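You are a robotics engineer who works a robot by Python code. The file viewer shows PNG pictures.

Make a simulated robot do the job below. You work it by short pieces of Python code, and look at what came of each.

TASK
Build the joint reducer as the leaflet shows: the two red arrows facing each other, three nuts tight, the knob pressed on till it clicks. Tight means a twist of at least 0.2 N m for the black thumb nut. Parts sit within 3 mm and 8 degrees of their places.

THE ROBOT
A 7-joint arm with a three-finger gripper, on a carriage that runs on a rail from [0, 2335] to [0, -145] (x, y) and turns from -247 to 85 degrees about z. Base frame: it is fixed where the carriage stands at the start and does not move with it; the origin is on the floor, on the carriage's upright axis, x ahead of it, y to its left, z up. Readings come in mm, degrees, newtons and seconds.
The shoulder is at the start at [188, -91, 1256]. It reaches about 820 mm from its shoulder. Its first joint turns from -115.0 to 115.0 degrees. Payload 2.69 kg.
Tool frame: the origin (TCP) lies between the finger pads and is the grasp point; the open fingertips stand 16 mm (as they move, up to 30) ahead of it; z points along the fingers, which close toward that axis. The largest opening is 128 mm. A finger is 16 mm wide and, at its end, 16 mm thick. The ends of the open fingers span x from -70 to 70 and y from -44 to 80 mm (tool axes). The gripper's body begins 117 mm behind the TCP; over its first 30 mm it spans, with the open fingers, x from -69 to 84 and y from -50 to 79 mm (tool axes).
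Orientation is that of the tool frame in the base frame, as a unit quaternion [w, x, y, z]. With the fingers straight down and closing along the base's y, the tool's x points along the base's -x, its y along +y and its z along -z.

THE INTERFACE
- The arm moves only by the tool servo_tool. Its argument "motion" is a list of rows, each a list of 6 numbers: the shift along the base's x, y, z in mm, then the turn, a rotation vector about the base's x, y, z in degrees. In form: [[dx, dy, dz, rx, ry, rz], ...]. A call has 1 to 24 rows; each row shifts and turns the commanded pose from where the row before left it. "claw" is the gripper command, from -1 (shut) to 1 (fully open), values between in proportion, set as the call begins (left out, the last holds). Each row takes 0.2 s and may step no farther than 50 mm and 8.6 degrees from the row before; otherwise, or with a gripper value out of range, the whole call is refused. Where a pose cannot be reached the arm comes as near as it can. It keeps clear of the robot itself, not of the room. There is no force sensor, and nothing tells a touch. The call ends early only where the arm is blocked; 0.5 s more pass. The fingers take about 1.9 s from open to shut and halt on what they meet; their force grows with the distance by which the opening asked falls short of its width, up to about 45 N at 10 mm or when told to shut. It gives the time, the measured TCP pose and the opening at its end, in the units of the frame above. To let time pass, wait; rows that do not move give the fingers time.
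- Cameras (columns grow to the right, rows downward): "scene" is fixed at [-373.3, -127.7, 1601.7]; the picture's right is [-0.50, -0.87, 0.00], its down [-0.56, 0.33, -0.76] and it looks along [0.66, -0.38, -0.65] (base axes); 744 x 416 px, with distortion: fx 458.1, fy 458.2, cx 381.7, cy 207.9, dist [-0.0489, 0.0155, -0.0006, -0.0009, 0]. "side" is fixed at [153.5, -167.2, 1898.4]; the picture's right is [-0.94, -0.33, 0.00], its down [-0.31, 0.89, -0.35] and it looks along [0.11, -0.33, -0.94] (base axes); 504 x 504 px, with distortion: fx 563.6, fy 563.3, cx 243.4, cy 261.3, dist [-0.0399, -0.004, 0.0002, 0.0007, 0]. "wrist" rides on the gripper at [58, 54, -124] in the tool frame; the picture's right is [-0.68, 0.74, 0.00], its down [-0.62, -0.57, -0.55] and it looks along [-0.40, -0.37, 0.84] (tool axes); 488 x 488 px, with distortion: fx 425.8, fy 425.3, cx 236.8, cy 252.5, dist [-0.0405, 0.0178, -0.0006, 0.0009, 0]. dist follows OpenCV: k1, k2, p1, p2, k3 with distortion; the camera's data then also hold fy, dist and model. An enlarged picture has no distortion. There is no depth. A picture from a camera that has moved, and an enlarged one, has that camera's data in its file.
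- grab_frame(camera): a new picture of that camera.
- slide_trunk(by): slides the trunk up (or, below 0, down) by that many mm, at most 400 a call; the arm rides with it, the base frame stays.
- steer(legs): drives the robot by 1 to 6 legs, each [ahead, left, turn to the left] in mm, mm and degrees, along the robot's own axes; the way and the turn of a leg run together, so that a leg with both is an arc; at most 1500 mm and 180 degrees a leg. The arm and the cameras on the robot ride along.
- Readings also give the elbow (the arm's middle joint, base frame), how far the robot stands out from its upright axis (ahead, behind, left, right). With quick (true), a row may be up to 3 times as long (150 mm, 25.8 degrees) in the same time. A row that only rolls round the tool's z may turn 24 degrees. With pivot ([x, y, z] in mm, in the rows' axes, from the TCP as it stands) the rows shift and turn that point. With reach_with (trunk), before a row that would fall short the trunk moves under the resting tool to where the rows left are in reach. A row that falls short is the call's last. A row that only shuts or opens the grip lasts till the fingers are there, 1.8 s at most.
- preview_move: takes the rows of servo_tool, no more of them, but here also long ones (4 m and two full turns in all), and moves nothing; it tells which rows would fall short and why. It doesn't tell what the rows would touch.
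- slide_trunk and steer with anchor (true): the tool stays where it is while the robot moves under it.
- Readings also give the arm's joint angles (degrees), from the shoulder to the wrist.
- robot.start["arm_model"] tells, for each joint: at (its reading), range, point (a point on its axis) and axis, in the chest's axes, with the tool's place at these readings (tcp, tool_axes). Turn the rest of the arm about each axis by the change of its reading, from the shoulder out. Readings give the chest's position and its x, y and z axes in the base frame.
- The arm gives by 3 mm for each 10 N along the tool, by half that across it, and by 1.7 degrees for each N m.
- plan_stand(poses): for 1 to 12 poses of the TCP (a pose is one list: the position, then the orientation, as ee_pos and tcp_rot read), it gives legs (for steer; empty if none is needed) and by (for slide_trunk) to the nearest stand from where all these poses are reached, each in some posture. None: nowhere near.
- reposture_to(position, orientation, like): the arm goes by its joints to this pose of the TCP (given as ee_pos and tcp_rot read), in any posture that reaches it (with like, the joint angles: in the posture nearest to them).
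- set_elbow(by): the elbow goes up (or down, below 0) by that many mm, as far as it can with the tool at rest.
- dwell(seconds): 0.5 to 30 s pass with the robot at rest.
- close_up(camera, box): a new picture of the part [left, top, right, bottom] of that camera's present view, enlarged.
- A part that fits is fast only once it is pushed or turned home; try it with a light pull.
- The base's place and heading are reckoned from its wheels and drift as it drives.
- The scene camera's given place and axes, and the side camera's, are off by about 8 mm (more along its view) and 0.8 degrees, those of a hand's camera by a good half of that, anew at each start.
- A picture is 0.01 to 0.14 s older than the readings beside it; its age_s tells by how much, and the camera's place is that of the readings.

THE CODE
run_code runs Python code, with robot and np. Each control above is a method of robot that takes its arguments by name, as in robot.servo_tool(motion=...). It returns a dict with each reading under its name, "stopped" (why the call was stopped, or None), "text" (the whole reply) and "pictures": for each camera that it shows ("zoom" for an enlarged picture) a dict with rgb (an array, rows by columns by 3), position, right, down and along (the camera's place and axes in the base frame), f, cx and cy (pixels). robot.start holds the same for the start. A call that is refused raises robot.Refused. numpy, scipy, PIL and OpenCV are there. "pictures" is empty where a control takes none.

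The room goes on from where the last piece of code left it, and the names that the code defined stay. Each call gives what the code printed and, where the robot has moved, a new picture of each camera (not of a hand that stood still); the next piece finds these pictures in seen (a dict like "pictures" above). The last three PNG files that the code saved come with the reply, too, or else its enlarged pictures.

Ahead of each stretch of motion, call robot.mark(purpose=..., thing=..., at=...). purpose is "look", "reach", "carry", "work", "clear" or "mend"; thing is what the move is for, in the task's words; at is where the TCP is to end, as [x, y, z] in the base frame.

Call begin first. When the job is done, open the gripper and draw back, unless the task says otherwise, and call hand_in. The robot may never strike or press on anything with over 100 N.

Request:
begin()

```text
The code runs in /workdir/runs/start0.
time: 0.0
ee_pos: [500.3, -314.7, 1268.0]
tcp_rot: [0.0, 0.0, 1.0, 0.0]
gripper_width: 128.3
joint angles: [35.3, 0.4, 24.3, 68.3, -33.5, 105.9, -69.2]
elbow: [310.8, -176.5, 1520.9]
trunk travel left (down, up): [-893.0, 97.0]
robot x, y, heading: [0.8, 2.1, 0.1]
stands out: [581.0, 219.0, 2545.0, 368.0]
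chest position: [-0.5, 0.6, 1275.2]
chest axes: [[1.0, 0.0, 0.0], [0.0, 1.0, 0.0], [0.0, 0.0, 1.0]]
at 0 s; pictures: scene, wrist, side
```

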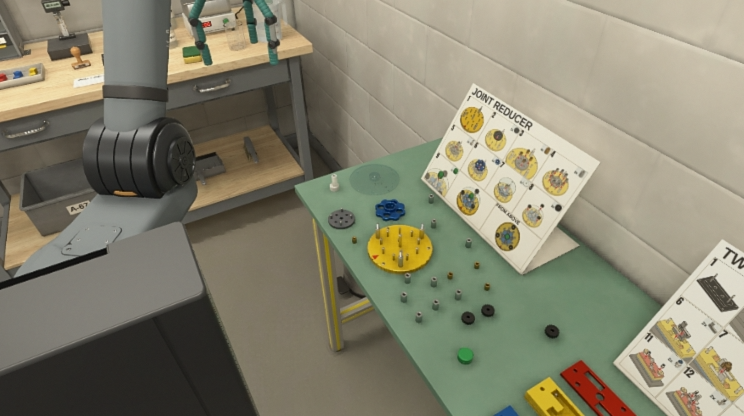

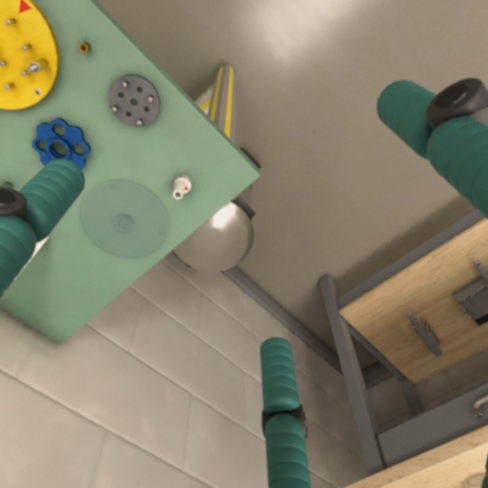

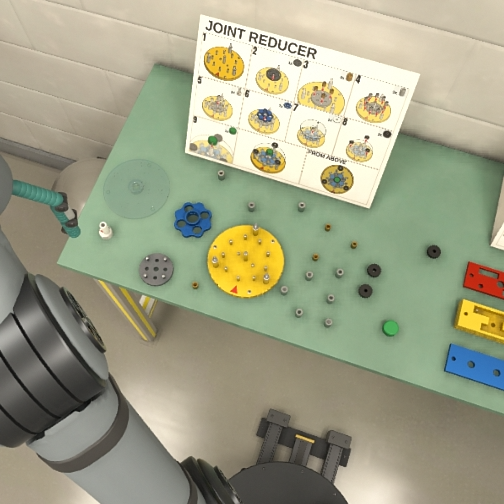

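```python
print({k:(v if k not in('pictures','text') else '') for k,v in robot.start.items()})
r=robot.close_up(camera='side',box=[180,5,425,215])
r=robot.close_up(camera='scene',box=[410,75,610,275])
r=robot.close_up(camera='side',box=[90,150,310,330])
```

```text
{'stopped': None, 'text': '', 'time': 0.0, 'ee_pos': [500.3, -314.7, 1268.0], 'tcp_rot': [0.0, 0.0, 1.0, 0.0], 'gripper_width': 128.3, 'joint angles': [35.3, 0.4, 24.3, 68.3, -33.5, 105.9, -69.2], 'elbow': [310.8, -176.5, 1520.9], 'trunk travel left (down, up)': [-893.0, 97.0], 'robot x, y, heading': [0.8, 2.1, 0.1], 'stands out': [581.0, 219.0, 2545.0, 368.0], 'chest position': [-0.5, 0.6, 1275.2], 'chest axes': [[1.0, 0.0, 0.0], [0.0, 1.0, 0.0], [0.0, 0.0, 1.0]], 'pictures': '', 'arm_model': {'at': [35.26, 0.37, 24.26, 68.29, -33.53, 105.91, -69.17], 'range': [[-112.0, 112.0], [-135.0, 135.0], [-18.0, 155.0], [2.0, 147.0], [-164.0, 164.0], [-164.0, 164.0], [-172.0, 172.0]], 'point': [[60.0, 0.0, -100.0], [188.2, -90.6, -20.0], [188.2, -90.6, 0.0], [310.1, -178.0, 247.4], [372.0, -222.3, 279.2], [500.7, -314.6, 272.1], [500.7, -314.6, 202.1]], 'axis': [[0.0, 0.0, -1.0], [0.0, 0.0, -1.0], [0.5826, 0.8128, 0.0], [0.5826, 0.8128, 0.0], [0.812, -0.582, -0.0445], [0.8093, 0.308, -0.5001], [0.0001, 0.0, -1.0]], 'slides': [False, False, False, False, False, False, False], 'tcp': [500.7, -314.6, -7.9], 'tool_axes': [[-1.0, -0.0001, -0.0001], [-0.0001, 1.0, 0.0], [0.0001, 0.0, -1.0]]}}
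at 0 s; pictures: 002_zoom.png, 003_zoom.png, 004_zoom.png
```

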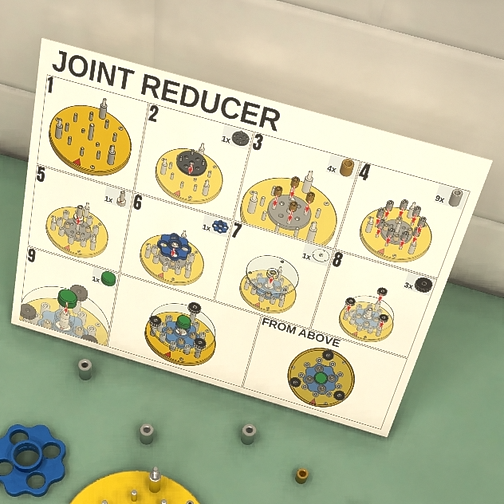

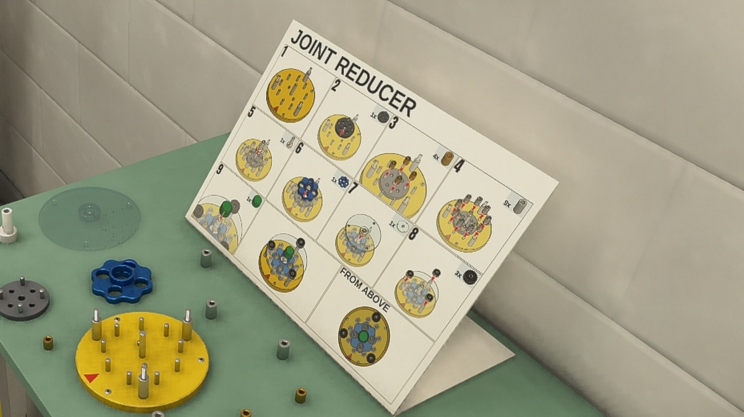

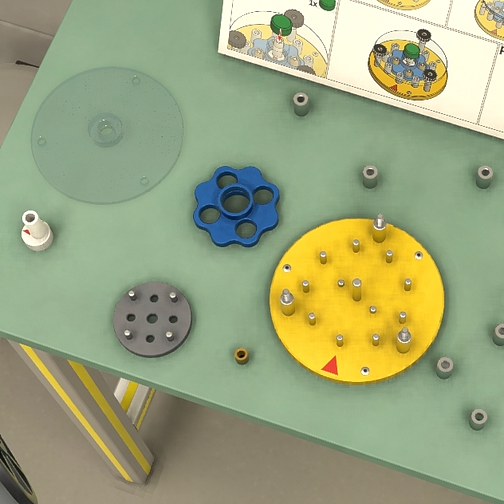

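```python
r=robot.close_up(camera='side',box=[195,25,300,130])
r=robot.close_up(camera='side',box=[290,50,410,170])
r=robot.close_up(camera='side',box=[182,85,297,195])
```

```text
at 0 s; pictures: 005_zoom.png, 006_zoom.png, 007_zoom.png
```

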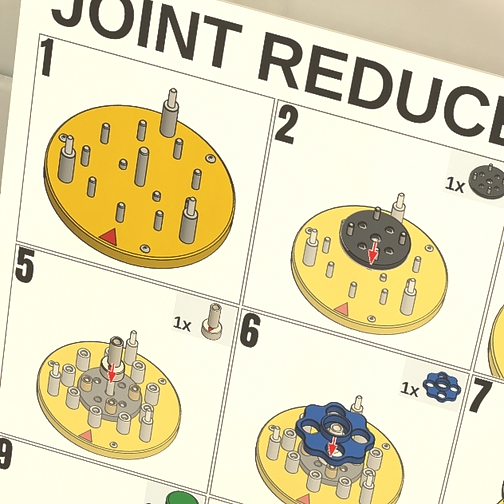

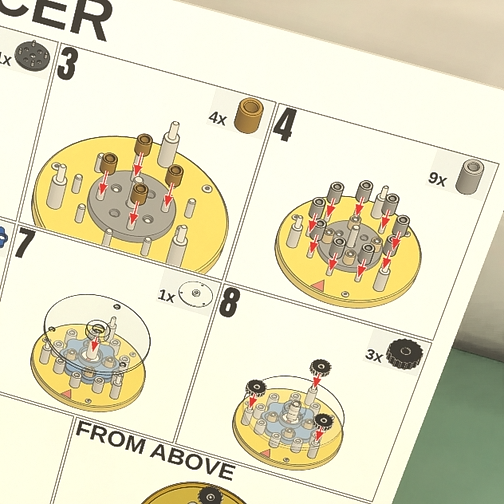

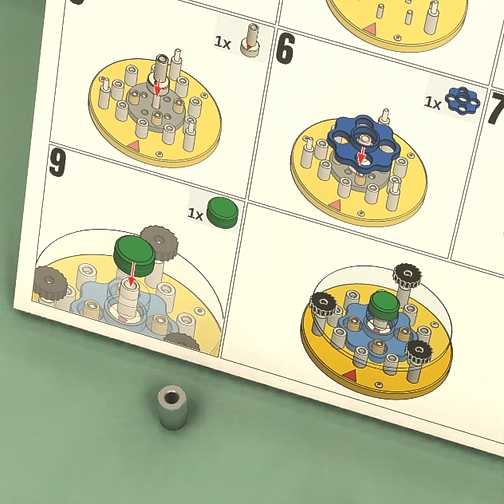

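```python
r=robot.close_up(camera='side',box=[305,147,369,211])
r=robot.close_up(camera='side',box=[200,215,292,307])
r=robot.close_up(camera='side',box=[90,210,180,300])
```

```text
at 0 s; pictures: 008_zoom.png, 009_zoom.png, 010_zoom.png
```

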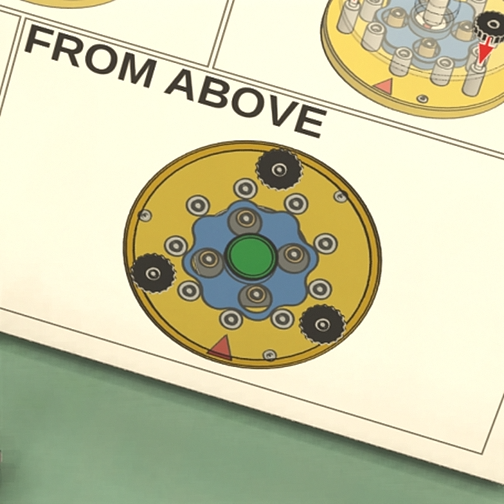

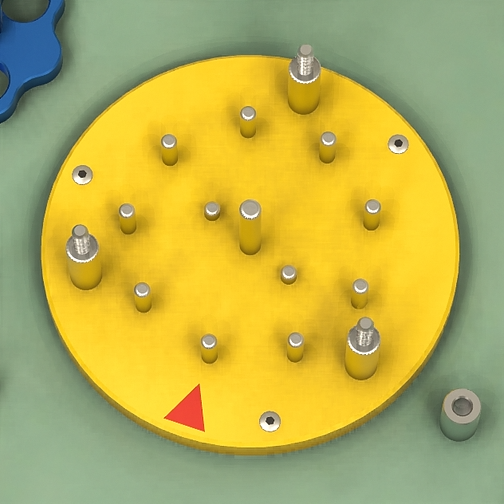

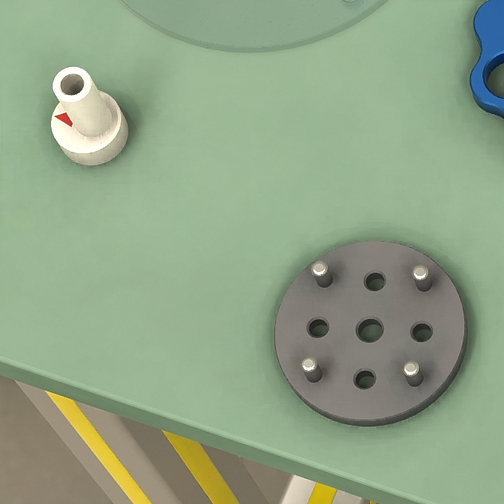

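```python
r=robot.close_up(camera='side',box=[275,185,450,360])
r=robot.close_up(camera='scene',box=[315,155,455,280])
r=robot.close_up(camera='wrist',box=[0,0,260,260])
```

```text
at 0 s; pictures: 011_zoom.png, 012_zoom.png, 013_zoom.png
```

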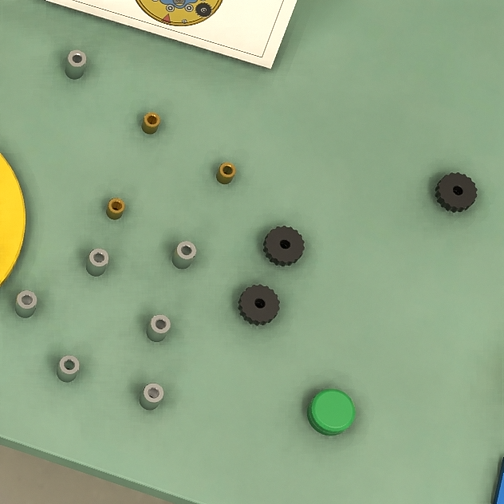

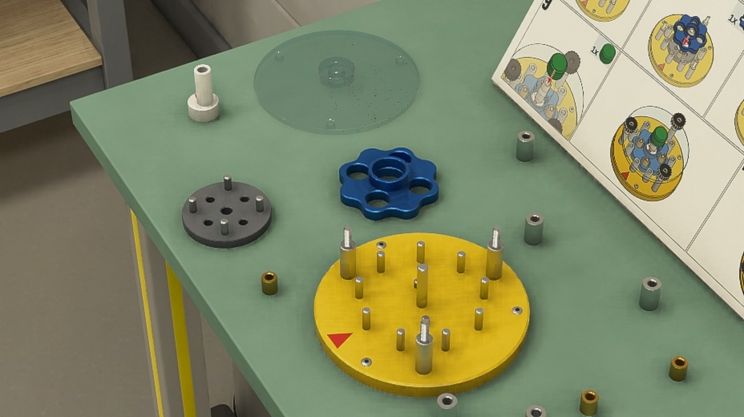

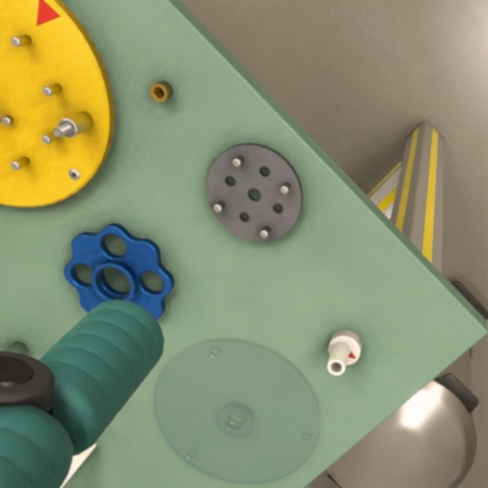

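```python
r=robot.close_up(camera='side',box=[244,50,304,110])
r=robot.close_up(camera='side',box=[189,77,249,137])
r=robot.close_up(camera='side',box=[238,88,298,148])
```

```text
at 0 s; pictures: 014_zoom.png, 015_zoom.png, 016_zoom.png
```

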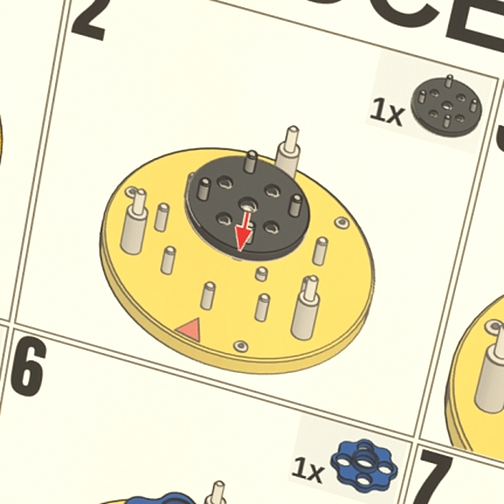

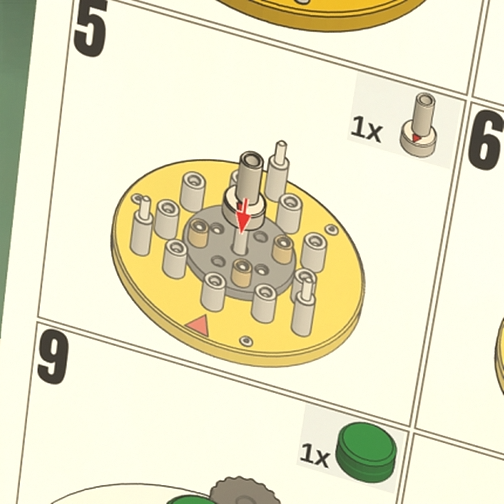

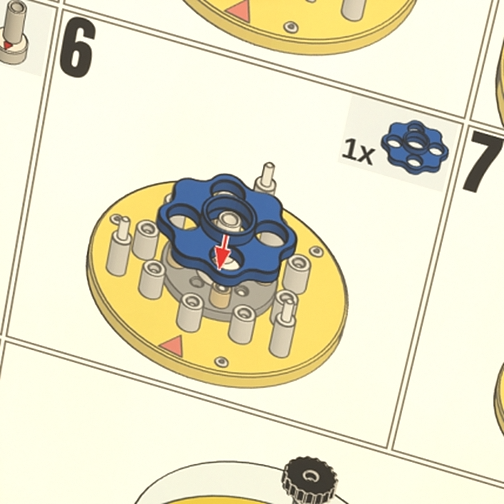

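```python
r=robot.close_up(camera='side',box=[292,62,356,126])
r=robot.close_up(camera='side',box=[283,102,343,162])
r=robot.close_up(camera='side',box=[184,115,244,175])
```

```text
at 0 s; pictures: 017_zoom.png, 018_zoom.png, 019_zoom.png
```

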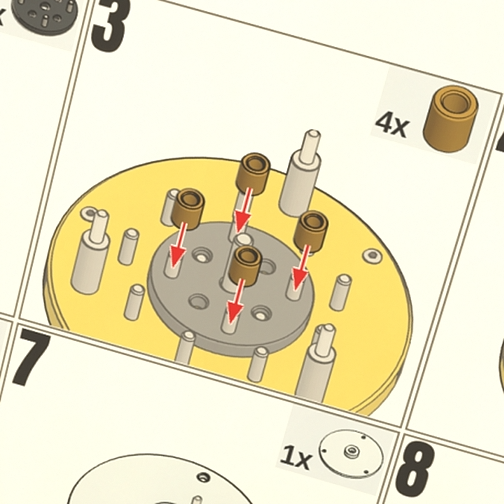

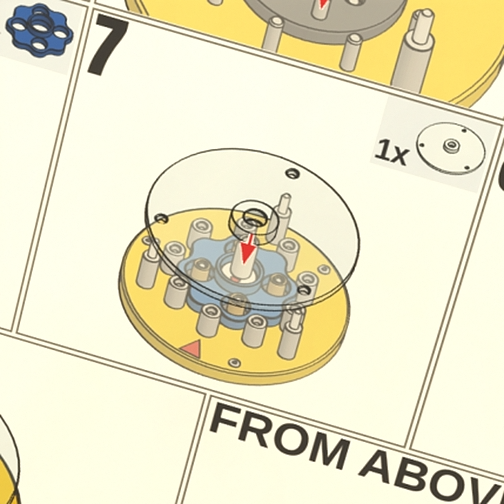

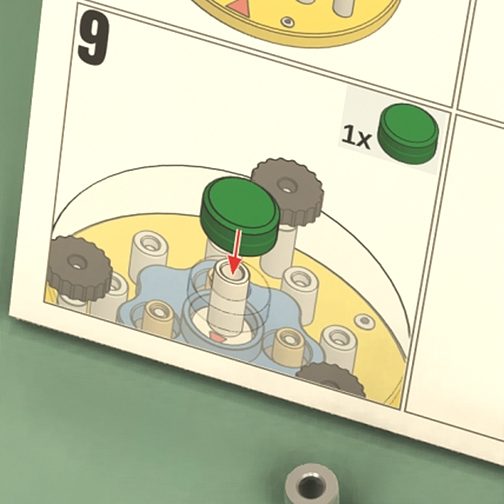

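```python
import cv2, pickle
from PIL import Image
from scipy.spatial.transform import Rotation as Rot
from scipy.optimize import least_squares
np.set_printoptions(precision=2,suppress=True,linewidth=150)
for k,p in robot.start['pictures'].items():
    print(k,{a:b for a,b in p.items() if a!='rgb'})
Z={}
def zoom(name,cam,box):
    r=robot.close_up(camera=cam,box=list(box)); p=r['pictures']['zoom']; p['cam']=cam; Z[name]=p; return p
p=zoom('s_base','side',[200,215,292,307]); print({a:b for a,b in p.items() if a!='rgb'})
p=zoom('c_base','scene',[338,213,462,282]); print({a:b for a,b in p.items() if a!='rgb'})
p=zoom('w_base','wrist',[0,0,120,120]); print({a:b for a,b in p.items() if a!='rgb'})
```

```text
scene {'position': array([-373.3, -127.7, 1601.7]), 'right': array([-0.5 , -0.87,  0.  ]), 'down': array([-0.56,  0.33, -0.76]), 'along': array([ 0.66, -0.38, -0.65]), 'f': 458.1, 'cx': 381.7, 'cy': 207.9, 'fy': 458.2, 'dist': array([-0.05,  0.02, -0.  , -0.  ,  0.  ]), 'model': 'radial', 'age_s': 0.044}
wrist {'position': array([ 442. , -261. , 1391.7]), 'right': array([ 0.68,  0.74, -0.  ]), 'down': array([ 0.62, -0.57,  0.55]), 'along': array([ 0.4 , -0.37, -0.84]), 'f': 425.8, 'cx': 236.8, 'cy': 252.5, 'fy': 425.3, 'dist': array([-0.04,  0.02, -0.  ,  0.  ,  0.  ]), 'model': 'radial', 'age_s': 0.015}
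side {'position': array([ 153.5, -167.2, 1898.4]), 'right': array([-0.94, -0.33,  0.  ]), 'down': array([-0.31,  0.89, -0.35]), 'along': array([ 0.11, -0.33, -0.94]), 'f': 563.6, 'cx': 243.4, 'cy': 261.3, 'fy': 563.3, 'dist': array([-0.04, -0.  ,  0.  ,  0.  ,  0.  ]), 'model': 'radial', 'age_s': 0.024}
{'position': array([ 153.5, -167.2, 1898.4]), 'right': array([-0.94, -0.33,  0.  ]), 'down': array([-0.31,  0.89, -0.35]), 'along': array([ 0.11, -0.33, -0.94]), 'f': 3082.0, 'cx': 237.8, 'cy': 253.5, 'age_s': 0.024, 'cam': 'side'}
{'position': array([-373.3, -127.7, 1601.7]), 'right': array([-0.5 , -0.87,  0.  ]), 'down': array([-0.56,  0.33, -0.76]), 'along': array([ 0.66, -0.38, -0.65]), 'f': 2740.8, 'cx': 261.5, 'cy': -29.3, 'age_s': 0.044, 'cam': 'scene'}
{'position': array([ 442. , -261. , 1391.7]), 'right': array([ 0.68,  0.74, -0.  ]), 'down': array([ 0.62, -0.57,  0.55]), 'along': array([ 0.4 , -0.37, -0.84]), 'f': 1672.6, 'cx': 949.9, 'cy': 1012.1, 'age_s': 0.015, 'cam': 'wrist'}
at 0 s; pictures: 020_zoom.png, 021_zoom.png, 022_zoom.png
```

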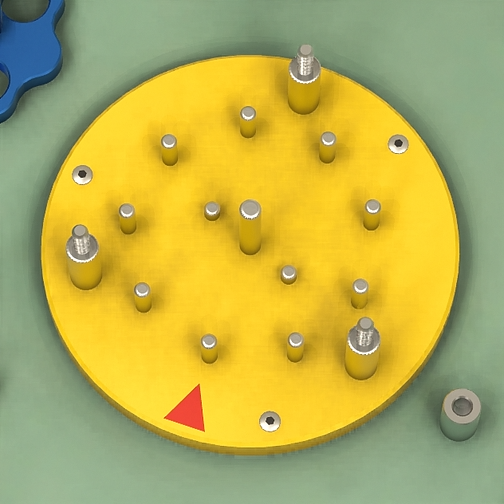

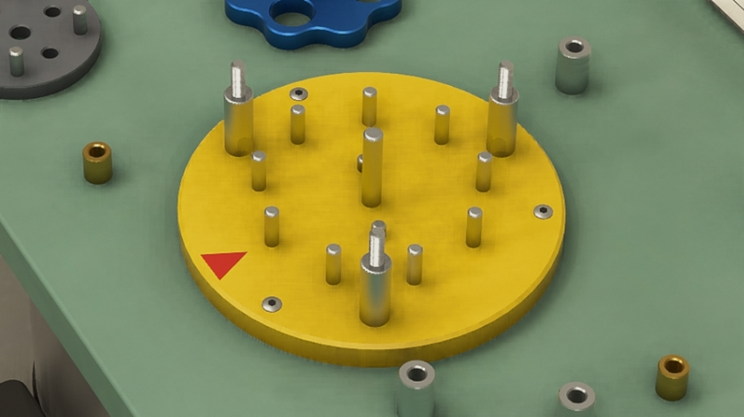

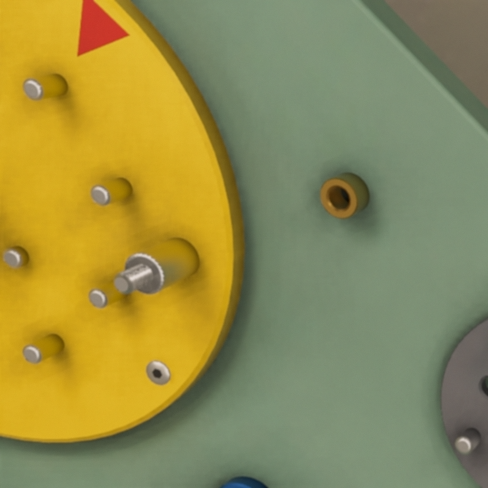

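```python
def camR(p): return np.array([p['right'],p['down'],p['along']]).T
def ray(p,uv):
    u,v=uv; fy=p.get('fy',p['f'])
    if 'dist' in p:
        K=np.array([[p['f'],0,p['cx']],[0,fy,p['cy']],[0,0,1]])
        x,y=cv2.undistortPoints(np.array([[[u,v]]],float),K,np.array(p['dist'],float))[0,0]
    else: x,y=(u-p['cx'])/p['f'],(v-p['cy'])/fy
    d=camR(p)@np.array([x,y,1.]); return np.array(p['position'],float),d/np.linalg.norm(d)
def tri(rays):
    A=np.zeros((3,3));b=np.zeros(3)
    for o,d in rays:
        M=np.eye(3)-np.outer(d,d);A+=M;b+=M@o
    X=np.linalg.solve(A,b)
    return X,[np.linalg.norm(np.cross(X-o,d)) for o,d in rays]
np.set_printoptions(precision=5); print(camR(Z['s_base'])); np.set_printoptions(precision=2)
OBS={}
OBS['s_base']=dict(scA=(82,174),scB=(398,144),scC=(269.5,421),P0=(209,341.5),P1=(295,340),P2=(361,286),P3=(372.5,206.5),P4=(328.5,139),P5=(248,113.5),P6=(168.5,141),P7=(126.5,211),P8=(142,290),C=(250,209),g0=(212,209),g1=(289,272),S0=(80,231),S1=(306,50),S2=(365,323),at=(199.5,383),a1=(164,419),a2=(205,431.5))
OBS['c_base']=dict(scA=(299,93),scB=(543,211),scC=(272,303),P0=(272,211),P1=(333.5,248),P2=(415,248),P3=(475,211),P4=(484.5,156),P5=(442.5,109),P6=(369.5,91),P7=(297.5,109),P8=(258.5,155),C=(373,133),S0=(237,64),S1=(506,65),at=(247,252),a1=(201,254.5),a2=(220,280))
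OBS['w_base']=dict(scA=(158,372),P0=(33,89),P8=(100,194),P7=(98,297),P6=(32,353),g0=(12,257),S0=(122,283),at=(78,56),a1=(129,35))
for k in OBS['s_base']:
    rs=[ray(Z[n],OBS[n][k]) for n in OBS if k in OBS[n]]
    if len(rs)>1:
        X,e=tri(rs); print(k,X,np.round(e,1))
zoom('s_car','side',[90,210,180,300]); zoom('c_car','scene',[290,165,414,234]); zoom('w_car','wrist',[100,65,220,215])
```

```text
[[-0.9441 -0.3093  0.1143]
 [-0.3298  0.8856 -0.3272]
 [ 0.     -0.3466 -0.938 ]]
scA [ 354.62 -559.11  798.21] [ 2.7  8.3 10.9]
scB [ 243.15 -613.32  804.2 ] [1.8 1.8]
scC [ 253.25 -491.9   806.17] [2.2 2.2]
P0 [ 284.8  -505.74  816.57] [ 2.6  7.6 10. ]
P1 [ 253.02 -519.5   822.84] [2.2 2.2]
P2 [ 236.77 -547.08  823.29] [1.9 1.9]
P3 [ 242.78 -578.98  822.1 ] [1.9 1.9]
P4 [ 267.14 -599.65  821.59] [1.9 1.9]
P5 [ 299.32 -600.01  820.95] [2.2 2.2]
P6 [ 325.45 -576.43  814.81] [ 2.9  8.  10.8]
P7 [ 330.77 -544.42  815.66] [ 2.6  8.  10.6]
P8 [ 314.68 -516.48  816.8 ] [ 2.5  7.9 10.3]
C [ 283.27 -555.78  842.15] [2.1 2.1]
g0 [ 302.01 -562.11  788.58] [6.1 6.1]
S0 [ 339.27 -521.01  845.38] [ 2.6  7.6 10.2]
S1 [ 283.59 -619.44  849.44] [1.7 1.7]
at [ 284.81 -494.35  799.4 ] [ 2.8  7.4 10. ]
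a1 [ 292.52 -477.19  800.04] [2.2 7.7 9.7]
a2 [ 274.53 -480.49  805.52] [2.3 2.3]
at 0 s; pictures: 023_zoom.png, 024_zoom.png, 025_zoom.png
```

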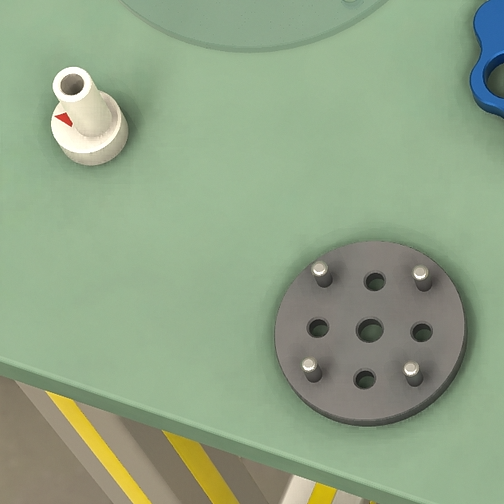

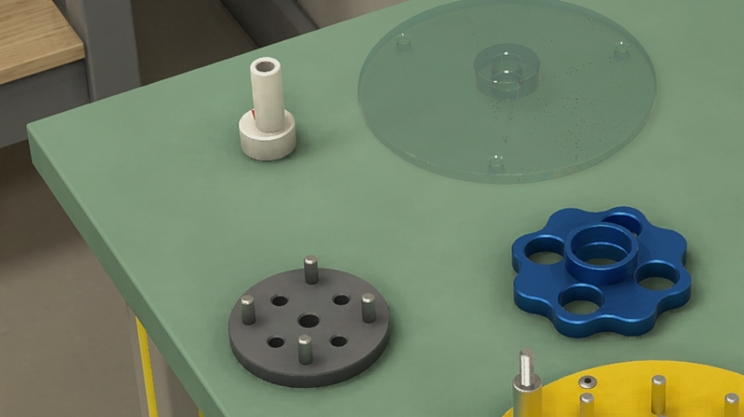

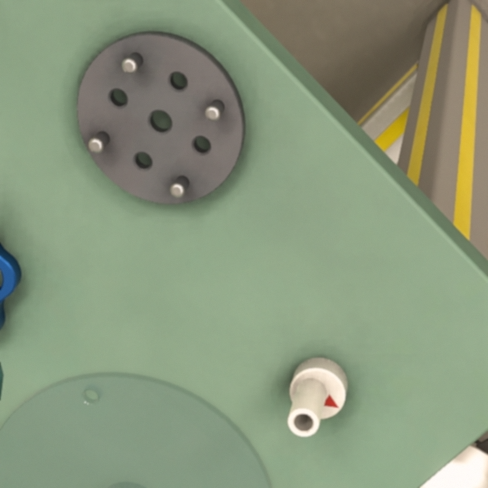

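```python
zoom('c_fing','scene',[165,0,305,80]); zoom('s_fing','side',[0,160,110,270]); zoom('w_fing','wrist',[360,60,488,188])
pw=robot.start['pictures']['wrist']
np.set_printoptions(precision=5); print(pw['position'],camR(pw),robot.start['ee_pos'],robot.start['tcp_rot'],pw['dist']); np.set_printoptions(precision=2)
```

```text
[ 442.  -261.  1391.7] [[ 0.6769  0.6156  0.4036]
 [ 0.736  -0.5657 -0.3719]
 [-0.0006  0.5488 -0.836 ]] [500.3, -314.7, 1268.0] [0.0, 0.0, 1.0, 0.0] [-0.0405  0.0178 -0.0006  0.0009  0.    ]
at 0 s; pictures: 026_zoom.png, 027_zoom.png, 028_zoom.png
```

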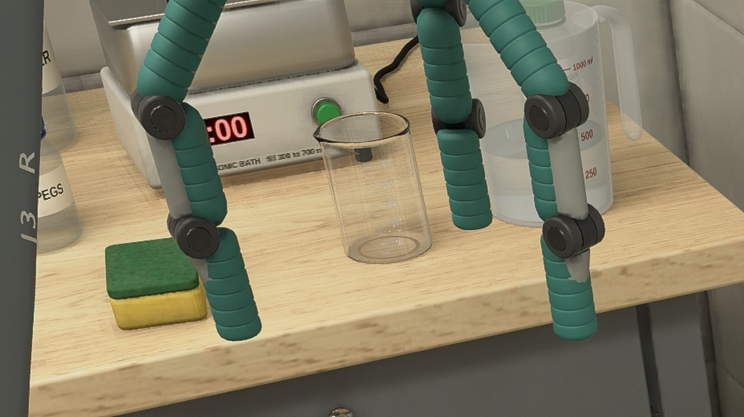

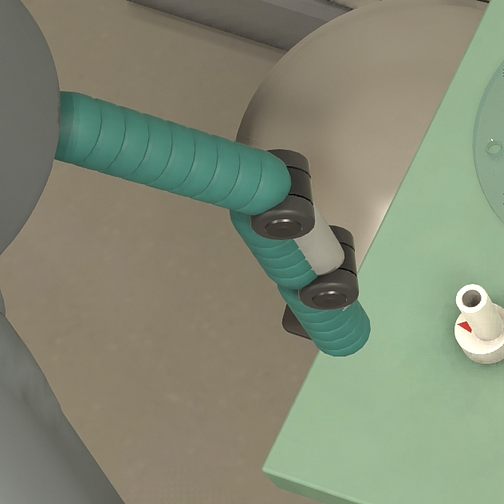

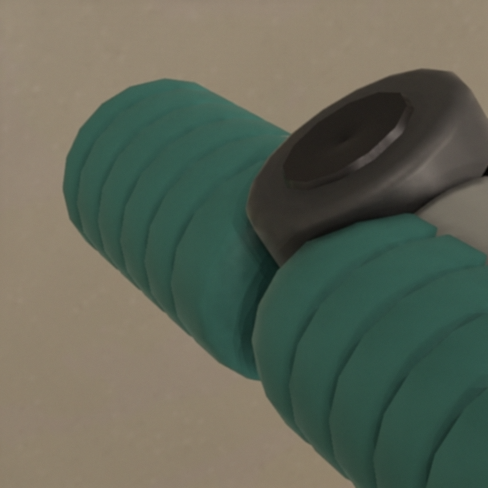

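```python
OBS['s_car']=dict(kc=(369.5,329),kh0=(374,281),kh1=(421.5,331),kh2=(364.5,379),kh3=(317.5,327),kp0=(320,268),kp1=(421,272),kp2=(412,368),kp3=(309,366),E=(72,83.5))
OBS['c_car']=dict(kc=(308,320),kh0=(340.5,299.5),kh1=(338.5,341),kh2=(275.5,341.5),kh3=(279,300),kp0=(311,260),kp1=(369,298),kp2=(305.5,340),kp3=(247.5,299.5),E=(265.5,66))
OBS['w_car']=dict(kc=(161,120.5),kh0=(143,160),kh1=(119,97.5),kh2=(178,80.5),kh3=(202,144.5),kp0=(177,190),kp1=(95.5,146),kp2=(129,65),kp3=(212,113),E=(303,422))
for n in Z:
    if Z[n]['cam']=='wrist': Z[n]['ee']=(np.array(robot.start['ee_pos']),np.array(robot.start['tcp_rot'])); Z[n]['stop']=0
def proj0(Rc,o,p,X):
    c=(np.asarray(X)-o)@Rc
    return np.stack([p['f']*c[...,0]/c[...,2]+p['cx'],p['f']*c[...,1]/c[...,2]+p['cy']],-1)
names=sorted({k for n in OBS for k in OBS[n] if sum(k in OBS[m] for m in OBS)>1})
X0=np.array([tri([ray(Z[n],OBS[n][k]) for n in OBS if k in OBS[n]])[0] for k in names])
ci={'side':0,'scene':1,'wrist':2}
def res(x):
    c=x[:18].reshape(3,6); X=x[18:].reshape(-1,3); out=[]
    for n in OBS:
        p=Z[n]; cc=c[ci[p['cam']]]; Rc=Rot.from_rotvec(np.radians(cc[3:])).as_matrix()@camR(p); o=p['position']+cc[:3]
        for k,uv in OBS[n].items():
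            if k in names: out+=list((proj0(Rc,o,p,X[names.index(k)])-uv)/0.7)
    out+=list((c/np.array([[5,5,5,.5,.5,.5],[5,5,5,.5,.5,.5],[3,3,3,.3,.3,.3]])).ravel())
    z=[X[names.index('P%d'%i),2] for i in range(9)]; out+=list((z-np.mean(z))/0.2)
    z=[X[names.index(k),2] for k in('scA','scB','scC')]; out+=list((z-np.mean(z))/0.2)
    return np.array(out)
s=least_squares(res,np.r_[np.zeros(18),X0.ravel()]); print(s.cost,s.x[:18].reshape(3,6))
PT=dict(zip(names,s.x[18:].reshape(-1,3)))
for k in names: print(k,PT[k])
print(robot.plan_stand(poses=[[440,-480,830,0,0,1,0],[283,-556,830,0,0,1,0],[520,-530,850,0,0,1,0],[-50,-700,830,0,0,1,0],[20,-520,830,0,0,1,0]])['text'])
```

```text
20.450717421359386 [[ 4.32 -2.11 -8.79  0.35  0.09 -0.04]
 [-7.22  2.11 -2.32  0.26 -0.04  0.61]
 [ 1.04  0.    4.   -0.34 -0.1  -0.17]]
C [ 285.84 -548.64  832.87]
E [ 583.92 -512.33  829.55]
P0 [ 285.57 -501.84  812.35]
P1 [ 255.81 -512.81  812.42]
P2 [ 239.68 -540.67  812.47]
P3 [ 245.39 -572.09  812.4 ]
P4 [ 269.65 -592.39  812.41]
P5 [ 301.65 -592.29  812.39]
P6 [ 326.13 -571.71  812.36]
P7 [ 331.56 -540.09  812.36]
P8 [ 315.53 -512.56  812.45]
S0 [ 340.09 -516.9   841.72]
S1 [ 285.95 -611.93  840.99]
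a1 [ 293.39 -473.58  794.68]
a2 [ 277.32 -473.56  794.9 ]
at [ 285.61 -490.62  794.51]
g0 [ 303.36 -555.62  800.44]
kc [ 454.89 -470.13  789.82]
kh0 [ 460.43 -488.65  789.58]
kh1 [ 436.55 -476.02  789.21]
kh2 [ 449.2  -451.66  789.93]
kh3 [ 473.5  -464.75  789.6 ]
kp0 [ 478.14 -483.39  801.55]
kp1 [ 442.32 -494.29  801.74]
kp2 [ 431.3  -458.23  801.92]
kp3 [ 467.1  -447.02  802.36]
scA [ 355.45 -554.64  795.02]
scB [ 245.6  -606.06  795.03]
scC [ 256.16 -485.27  795.08]
legs: [[0.0, -142.1, 0.0], [0.0, 0.0, -15.0]]
by: -100.0
at 0 s; pictures: scene, wrist, side
```

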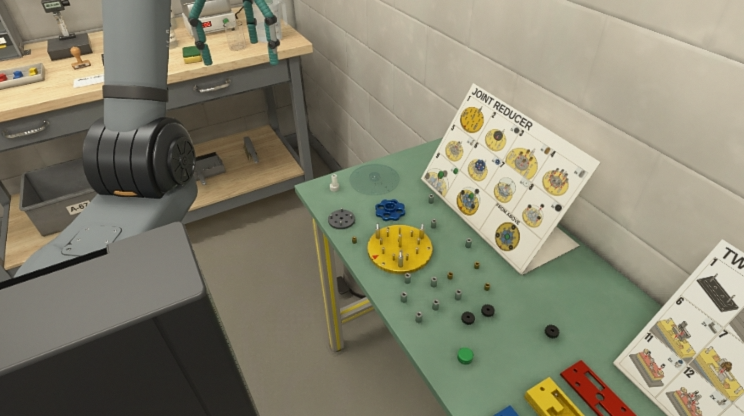

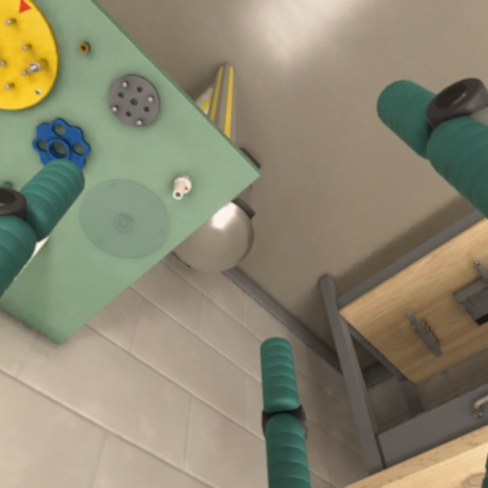

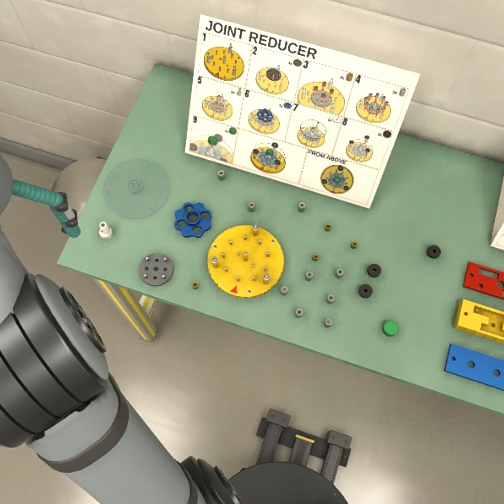

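```python
CC=s.x[:18].reshape(3,6).copy()
def adj(p,cam):
    q=dict(p); cc=CC[ci[cam]]; Rc=Rot.from_rotvec(np.radians(cc[3:])).as_matrix()@camR(p)
    q['position']=p['position']+cc[:3]; q['right'],q['down'],q['along']=Rc.T; return q
def onz(p,uv,z):
    o,d=ray(p,uv); return o+d*(z-o[2])/d[2]
S0=adj(robot.start['pictures']['side'],'side'); C0=adj(robot.start['pictures']['scene'],'scene')
parts={'r0':((221,173),(431,197)),'r1':((251.5,205),(433.5,222)),'r2':((301.5,205),(468.5,241)),'r3':((309.5,274),(433.5,280)),'r4':((339.5,271),(458,293)),'r5':((284.5,288),(407.5,275)),'r6':((331,297),(436,303)),'r7':((299,311),(403.5,295)),'r8':((328.5,321),(419,315)),
'b0':((195,284.5),(354,239)),'b1':((316,256.5),(450,274)),'b2':((327.5,226.5),(476,264)),'b3':((354,244),(487,285)),
'n0':((374.5,269.5),(488,309)),'n1':((365.5,290.5),(468,317)),'n2':((434,251),(552,330)),'knob':((391,327.5),(465,354)),'blue':((193.5,218),(390,207)),'cover':((136,186),(375,177)),
'lTL':((200.5,15),(473,83.5)),'lTR':((420,73),(600,161)),'lBL':((185.5,153),(421,177)),'lBR':((371,208),(522,274)),'tab':((58,263),(295,186))}
for k,(a,b) in parts.items():
    X,e=tri([ray(S0,a),ray(C0,b)]); PT[k]=X; print(k,X,np.round(e,1))
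```

```text
r0 [ 402.56 -719.64  798.23] [0.9 0.9]
r1 [ 314.47 -668.03  798.67] [1. 1.]
r2 [ 213.48 -703.23  799.34] [0.7 0.7]
r3 [ 152.31 -558.41  800.21] [1.8 1.8]
r4 [  96.12 -585.76  797.71] [1.8 1.8]
r5 [ 191.05 -512.44  804.45] [1.2 1.2]
r6 [  97.   -526.88  798.86] [1.3 1.3]
r7 [ 149.32 -476.99  800.5 ] [1.8 1.8]
r8 [  87.9  -477.19  800.48] [1.3 1.3]
b0 [ 366.02 -463.66  792.6 ] [0.8 0.8]
b1 [ 150.43 -601.83  797.06] [0.6 0.6]
b2 [ 147.   -675.52  794.24] [1. 1.]
b3 [  83.25 -655.67  795.6 ] [0.3 0.3]
n0 [  28.7  -613.73  798.41] [0.4 0.4]
n1 [  34.32 -564.65  796.97] [0.3 0.3]
n2 [ -78.74 -694.94  797.32] [0.2 0.2]
knob [ -33.36 -506.39  797.25] [0.9 0.9]
blue [ 420.29 -598.94  799.87] [0.5 0.5]
cover [ 569.22 -634.06  789.44] [0.1 0.1]
lTL [ 499.61 -900.85 1050.01] [0.3 0.3]
lTR [  75.42 -902.89 1054.24] [0.1 0.1]
lBL [ 494.33 -744.29  796.63] [1.4 1.4]
lBR [  70.49 -749.92  791.75] [0.3 0.3]
tab [ 657.65 -417.24  780.  ] [0.2 0.2]
at 0 s; pictures: none, as the robot has not moved
```

```python
AM=robot.start['arm_model']; q0=np.array(AM['at']); AX=np.array(AM['axis']); AX/=np.linalg.norm(AX,axis=1)[:,None]; AP=np.array(AM['point']); RNG=np.array(AM['range'])
T0=np.eye(4); T0[:3,:3]=np.array(AM['tool_axes']).T; T0[:3,3]=AM['tcp']
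def fk(q,full=False):
    T=np.eye(4); pts=[]
    for i in range(7):
        pts.append((T@np.r_[AP[i],1])[:3])
        R=Rot.from_rotvec(AX[i]*np.radians(q[i]-q0[i])).as_matrix(); M=np.eye(4); M[:3,:3]=R; M[:3,3]=AP[i]-R@AP[i]; T=T@M
    return (T@T0,pts) if full else T@T0
RD=np.diag([-1.,1,-1])
def Ryaw(y): return Rot.from_euler('z',y,degrees=True).as_matrix()@RD
def ik(P,yaw,chest,head=0,qi=None):
    Rh=Rot.from_euler('z',head,degrees=True).as_matrix(); Pc=Rh.T@(np.array(P)-chest); Rt=Rh.T@Ryaw(yaw)
    qi=q0 if qi is None else qi
    def f(q):
        T=fk(q); return np.r_[T[:3,3]-Pc,300*Rot.from_matrix(T[:3,:3]@Rt.T).as_rotvec(),0.01*(q-qi)]
    r=least_squares(f,np.clip(qi,RNG[:,0]+1,RNG[:,1]-1),bounds=(RNG[:,0],RNG[:,1])); return r.x,np.linalg.norm(r.fun[:6])
for chest,head in [((0,0,1275),0),((0,0,1100),0),((0,-100,1100),-30),((0,0,1100),-45)]:
    print(chest,head)
    for k in ['C','kc','E','cover','r0','r8','n2','knob']:
        q,e=ik([PT[k][0],PT[k][1],825],0,np.array(chest),head); print('  ',k,q.round(0),round(e,1))
print(robot.preview_move(motion=[[-45,-155,-440,0,0,0],[-170,-80,0,0,0,0],[-365,-145,0,0,0,0],[45,190,0,0,0,0],[600,-130,0,0,0,0]])['text'])
```

```text
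(0, 0, 1275) 0
   C [ 52.  21.  81.  66. -10.  38. -83.] 0.0
   kc [ 42.  11.  84.  58. -11.  44. -64.] 0.0
   E [ 44.  -0. 101.  16. -18.  67. -63.] 56.7
   cover [ 51.  -0. 100.  16. -16.  59. -67.] 115.9
   r0 [ 65.  -0. 100.  16. -16.  61. -81.] 103.9
   r8 [  46.   57.   73.   93.   -4.   15. -106.] 0.0
   n2 [ 101.   -0.  101.   16.  -19.   69. -120.] 39.2
   knob [  62.   52.   76.   83.   -6.   24. -120.] 0.0
(0, 0, 1100) 0
   C [ 53.  19.  53.  81. -14.  53. -87.] 0.0
   kc [ 42.  11.  56.  74. -15.  58. -68.] 0.0
   E [ 44.  -0.  83.  16. -27.  92. -72.] 37.1
   cover [ 51.  -0.  83.  16. -23.  82. -75.] 96.2
   r0 [ 65.  -0.  83.  16. -24.  84. -89.] 84.3
   r8 [  56.   44.   41.  112.   -8.   32. -108.] 0.0
   n2 [ 101.   -0.   83.   16.  -29.   95. -130.] 19.4
   knob [  68.   45.   45.  100.  -10.   40. -123.] 0.0
(0, -100, 1100) -30
   C [ 33.  -4.  37. 120.  -7.  26. -66.] 0.0
   kc [ 23. -18.  43. 105.  -9.  37. -44.] 0.0
   E [ 14. -11.  67.  51. -20.  73. -54.] 0.0
   cover [ 14.  -0.  83.  16. -28.  93. -72.] 29.4
   r0 [ 29.  -0.  82.  16. -30.  98. -89.] 2.9
   r8 [ 81. -46.  29. 147.  -1.   5. -66.] 0.0
   n2 [  62.   15.   51.   87.  -13.   49. -120.] 0.0
   knob [  58.   25.   30.  143.   -2.    8. -115.] 0.0
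(0, 0, 1100) -45
   C [ 30. -15.  48.  94. -12.  44. -72.] 0.0
   kc [ 18. -23.  54.  80. -14.  54. -55.] 0.0
   E [ -4.  -0.  83.  16. -28.  94. -69.] 25.5
   cover [  3.  -0.  83.  16. -24.  84. -73.] 80.7
   r0 [ 17.  -0.  83.  16. -26.  88. -88.] 62.2
   r8 [ 44.  -8.  33. 132.  -4.  17. -85.] 0.0
   n2 [  55.    1.   69.   46.  -22.   77. -122.] 0.0
   knob [  53.    2.   36.  123.   -6.   24. -106.] 0.0
would fall short: row 3, 4, 5 (row 3: the arm can't take that pose from this posture; short by 108.0 mm and 0.0 degrees; no clear posture reaches the last pose from here; with reach_with the robot looks for a place from which the rows are in reach)
at 0 s; pictures: scene, wrist, side
```

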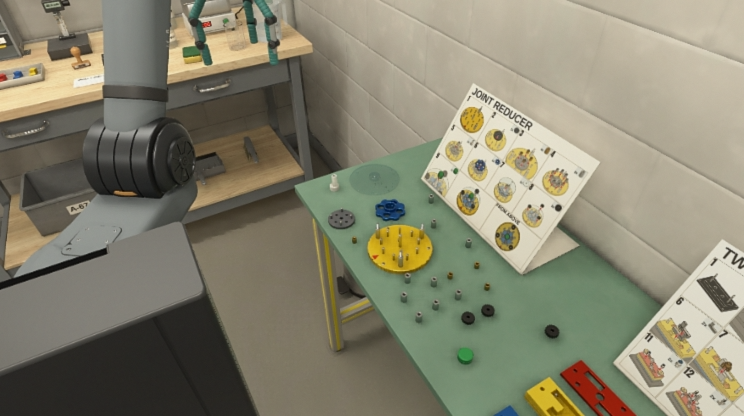

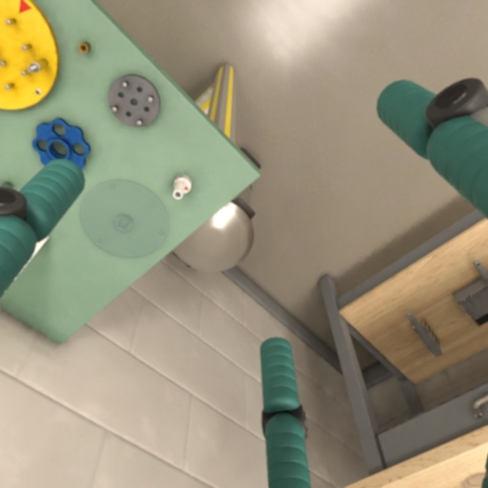

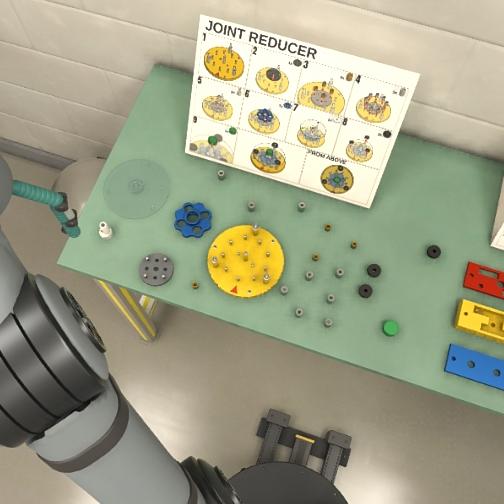

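```python
def quat(yaw):
    x,y,z,w=Rot.from_matrix(Ryaw(yaw)).as_quat(); return [float(w),float(x),float(y),float(z)]
def pose(k,z,yaw=0): return [float(PT[k][0]),float(PT[k][1]),z]+quat(yaw)
import io,contextlib
for ks in (['cover'],['cover','r0','E','kc','C'],['cover','r0','E','kc','C','r8','n2','knob','r7','n1'],['r0','E','kc','C','r8','n2','knob','r7','n1']):
    r=robot.plan_stand(poses=[pose(k,815) for k in ks]+[pose(ks[0],890)]); print(ks,r['text'])
for chest,head in [((0,-145,1120),-41),((0,-145,1120),-25),((0,-145,1170),-41)]:
    print(chest,head)
    for k in ['C','kc','E','cover','r0','r8','r7','n2','knob']:
        q,e=ik([PT[k][0],PT[k][1],815],0,np.array(chest),head); print('  ',k,q.round(0),round(e,1))
```

```text
['cover'] legs: None
by: None
['cover', 'r0', 'E', 'kc', 'C'] legs: None
by: None
['cover', 'r0', 'E', 'kc', 'C', 'r8', 'n2', 'knob', 'r7', 'n1'] legs: None
by: None
['r0', 'E', 'kc', 'C', 'r8', 'n2', 'knob', 'r7', 'n1'] legs: [[0.0, -142.1, 0.0], [0.0, 0.0, -30.0]]
by: -100.0
(0, -145, 1120) -41
   C [ 34. -28.  40. 129.  -3.  13. -50.] 0.0
   kc [ 23. -41.  47. 106.  -8.  31. -31.] 0.0
   E [  7. -22.  65.  62. -17.  62. -43.] 0.0
   cover [ -0.  -0.  86.  16. -28.  93. -68.] 6.6
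   r0 [ 23. -10.  67.  58. -17.  64. -71.] 0.0
   r8 [ 93. -84.  37. 143.  -7.   0. -43.] 0.0
   r7 [ 77. -78.  37. 143.  -3.   0. -38.] 0.0
   n2 [  56.   10.   47.  106.   -8.   30. -114.] 0.0
   knob [104. -67.  37. 143. -21.   0. -57.] 0.0
(0, -145, 1120) -25
   C [ 30.   6.  40. 130.  -3.  12. -63.] 0.0
   kc [ 23. -16.  45. 113.  -6.  25. -38.] 0.0
   E [ 17. -12.  64.  65. -16.  59. -46.] 0.0
   cover [ 17.  -0.  86.  16. -28.  93. -70.] 8.3
   r0 [ 34.  -2.  68.  55. -18.  66. -75.] 0.0
   r8 [ 10.  78.  37. 143. -39.   0. -75.] 0.0
   r7 [ 92. -72.  37. 143.  -5.   0. -40.] 0.0
   n2 [  62.   24.   50.   98.   -9.   36. -120.] 0.0
   knob [ 45.  57.  37. 143. -46.   0. -81.] 0.0
(0, -145, 1170) -41
   C [ 42. -40.  51. 123.  -2.   7. -45.] 0.0
   kc [ 27. -47.  57. 101.  -6.  25. -28.] 0.0
   E [  7. -22.  72.  59. -15.  57. -41.] 0.0
   cover [ -0.  -0.  91.  16. -25.  86. -65.] 10.0
   r0 [ 23. -10.  74.  55. -16.  59. -70.] 0.0
   r8 [ 93. -85.  49. 140.   3. -11. -47.] 0.0
   r7 [ 84. -84.  49. 136.   2.  -6. -39.] 0.0
   n2 [  54.   12.   56.  104.   -6.   23. -113.] 0.0
   knob [ 93. -52.  50. 146.   5. -19. -77.] 0.0
at 0 s; pictures: scene, wrist, side
```

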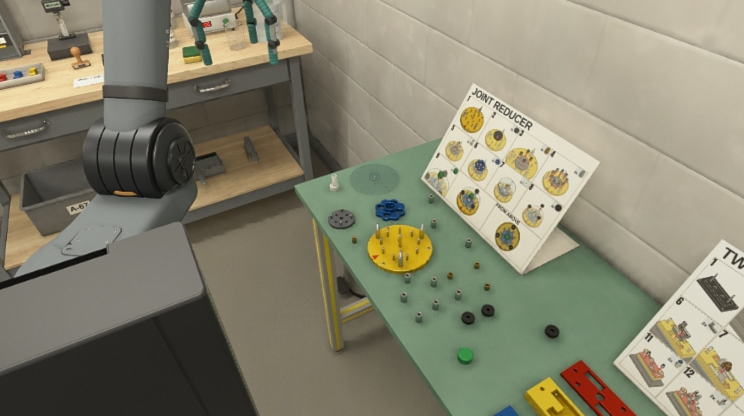

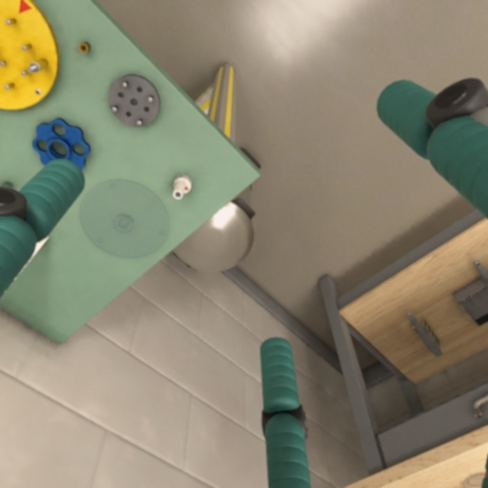

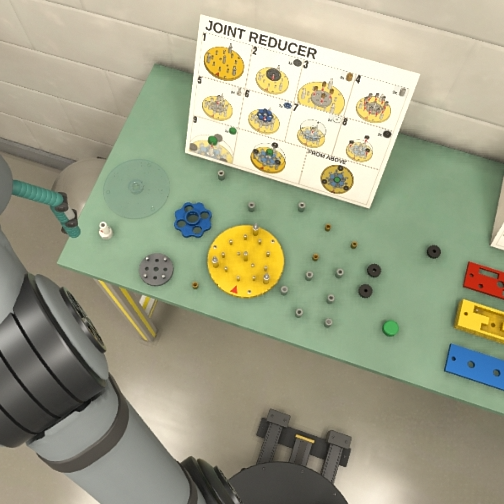

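```python
robot.mark(purpose='reach',thing='grey carrier disc of the joint reducer',at=[455,-470,815])
r=robot.steer(legs=[[0,-146,0],[0,0,-25]]); print(r['text'])
r=robot.slide_trunk(by=-130); print(r['text'])
LAST=r
```

```text
time: 2.8
ee_pos: [320.9, -638.3, 1268.2]
tcp_rot: [-0.001, 0.215, 0.977, 0.0]
gripper_width: 128.3
joint angles: [35.3, 0.4, 24.3, 68.3, -33.5, 105.9, -69.2]
elbow: [208.3, -433.5, 1523.2]
trunk travel left (down, up): [-893.0, 97.0]
robot x, y, heading: [-0.9, -142.2, -25.1]
stands out: [581.0, 1243.0, 2488.0, 368.0]
chest position: [-0.1, -141.5, 1276.9]
chest axes: [[0.9068, -0.4216, -0.0001], [0.4216, 0.9068, -0.0003], [0.0002, 0.0002, 1.0]]
time: 4.9
ee_pos: [321.1, -638.2, 1138.3]
tcp_rot: [-0.001, 0.215, 0.977, 0.0]
gripper_width: 128.3
joint angles: [35.2, 0.5, 24.2, 68.7, -33.2, 105.3, -69.0]
elbow: [209.6, -433.6, 1393.5]
trunk travel left (down, up): [-763.0, 227.0]
robot x, y, heading: [-0.9, -142.3, -25.2]
stands out: [581.0, 1245.0, 2488.0, 369.0]
chest position: [0.1, -141.3, 1148.1]
chest axes: [[0.9066, -0.422, 0.0002], [0.422, 0.9066, 0.0], [-0.0002, 0.0001, 1.0]]
at 5 s; pictures: scene, wrist, side
```

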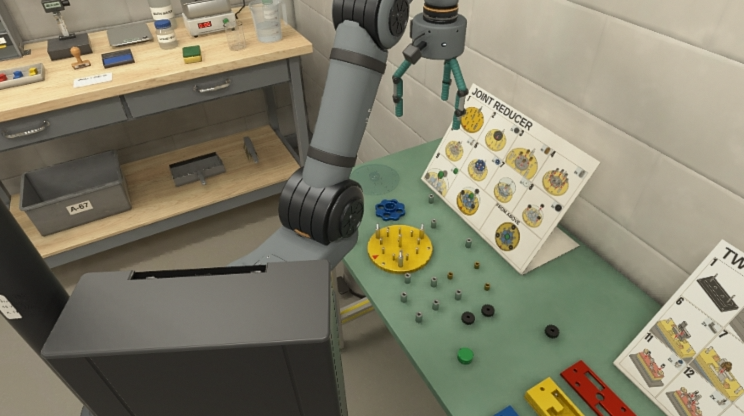

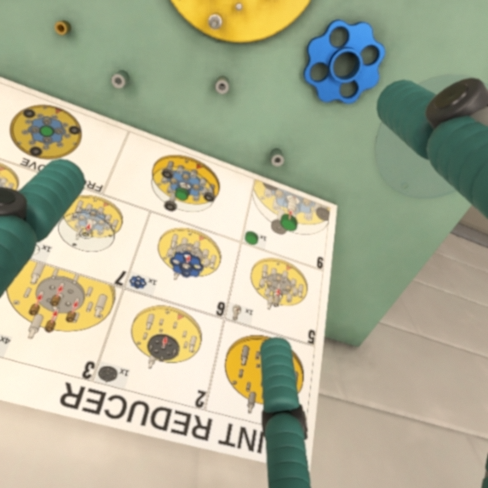

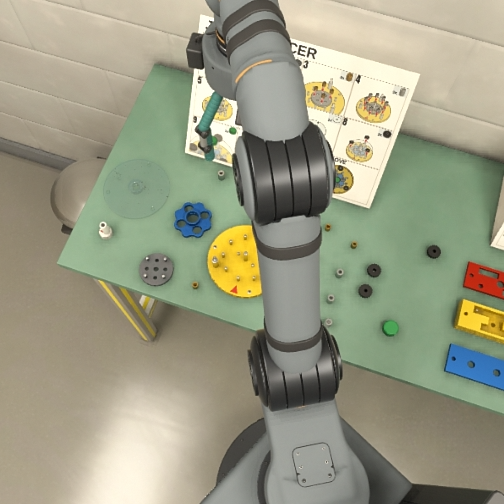

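```python
import time
pw=robot.start['pictures']['wrist']
R_tc=RD.T@camR(pw); U,_,Vt=np.linalg.svd(R_tc); R_tc=U@Vt
t_tc=RD.T@(pw['position']-np.array(robot.start['ee_pos'])); print(t_tc)
def ortho(R): U,_,Vt=np.linalg.svd(R); return U@Vt
def toolpose(p):
    Rt=ortho(camR(p))@R_tc.T; return np.array(p['position'])-Rt@t_tc,Rt
print(toolpose(seen['wrist']),LAST['ee_pos'])
STOPS={}
def tiles(name,n=4,region=(0,0,488,488),size=140):
    l,t,r_,b=region; out=[]
    nx=max(1,int(np.ceil((r_-l-size)/(size*0.83)))+1); ny=max(1,int(np.ceil((b-t-size)/(size*0.83)))+1)
    for y in np.linspace(t,b-size,ny):
        for x in np.linspace(l,r_-size,nx):
            out.append(robot.close_up(camera='wrist',box=[int(x),int(y),int(x)+size,int(y)+size])['pictures']['zoom'])
    full=robot.grab_frame(camera='wrist')['pictures']['wrist']
    STOPS[name]=dict(tiles=out,full=full); return out
t=time.time(); T=tiles('s1',region=(0,0,488,370)); print(len(T),time.time()-t)
Image.fromarray(T[1]['rgb']).save('a.png');Image.fromarray(T[2]['rgb']).save('b.png')
```

```text
[  58.3   53.7 -123.7]
(array([ 320.73, -639.49, 1139.79]), array([[-0.91,  0.42,  0.  ],
       [ 0.42,  0.91, -0.  ],
       [-0.  ,  0.  , -1.  ]])) [321.1, -638.2, 1138.3]
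12 7.6899333000183105
at 5 s; pictures: a.png, b.png
```

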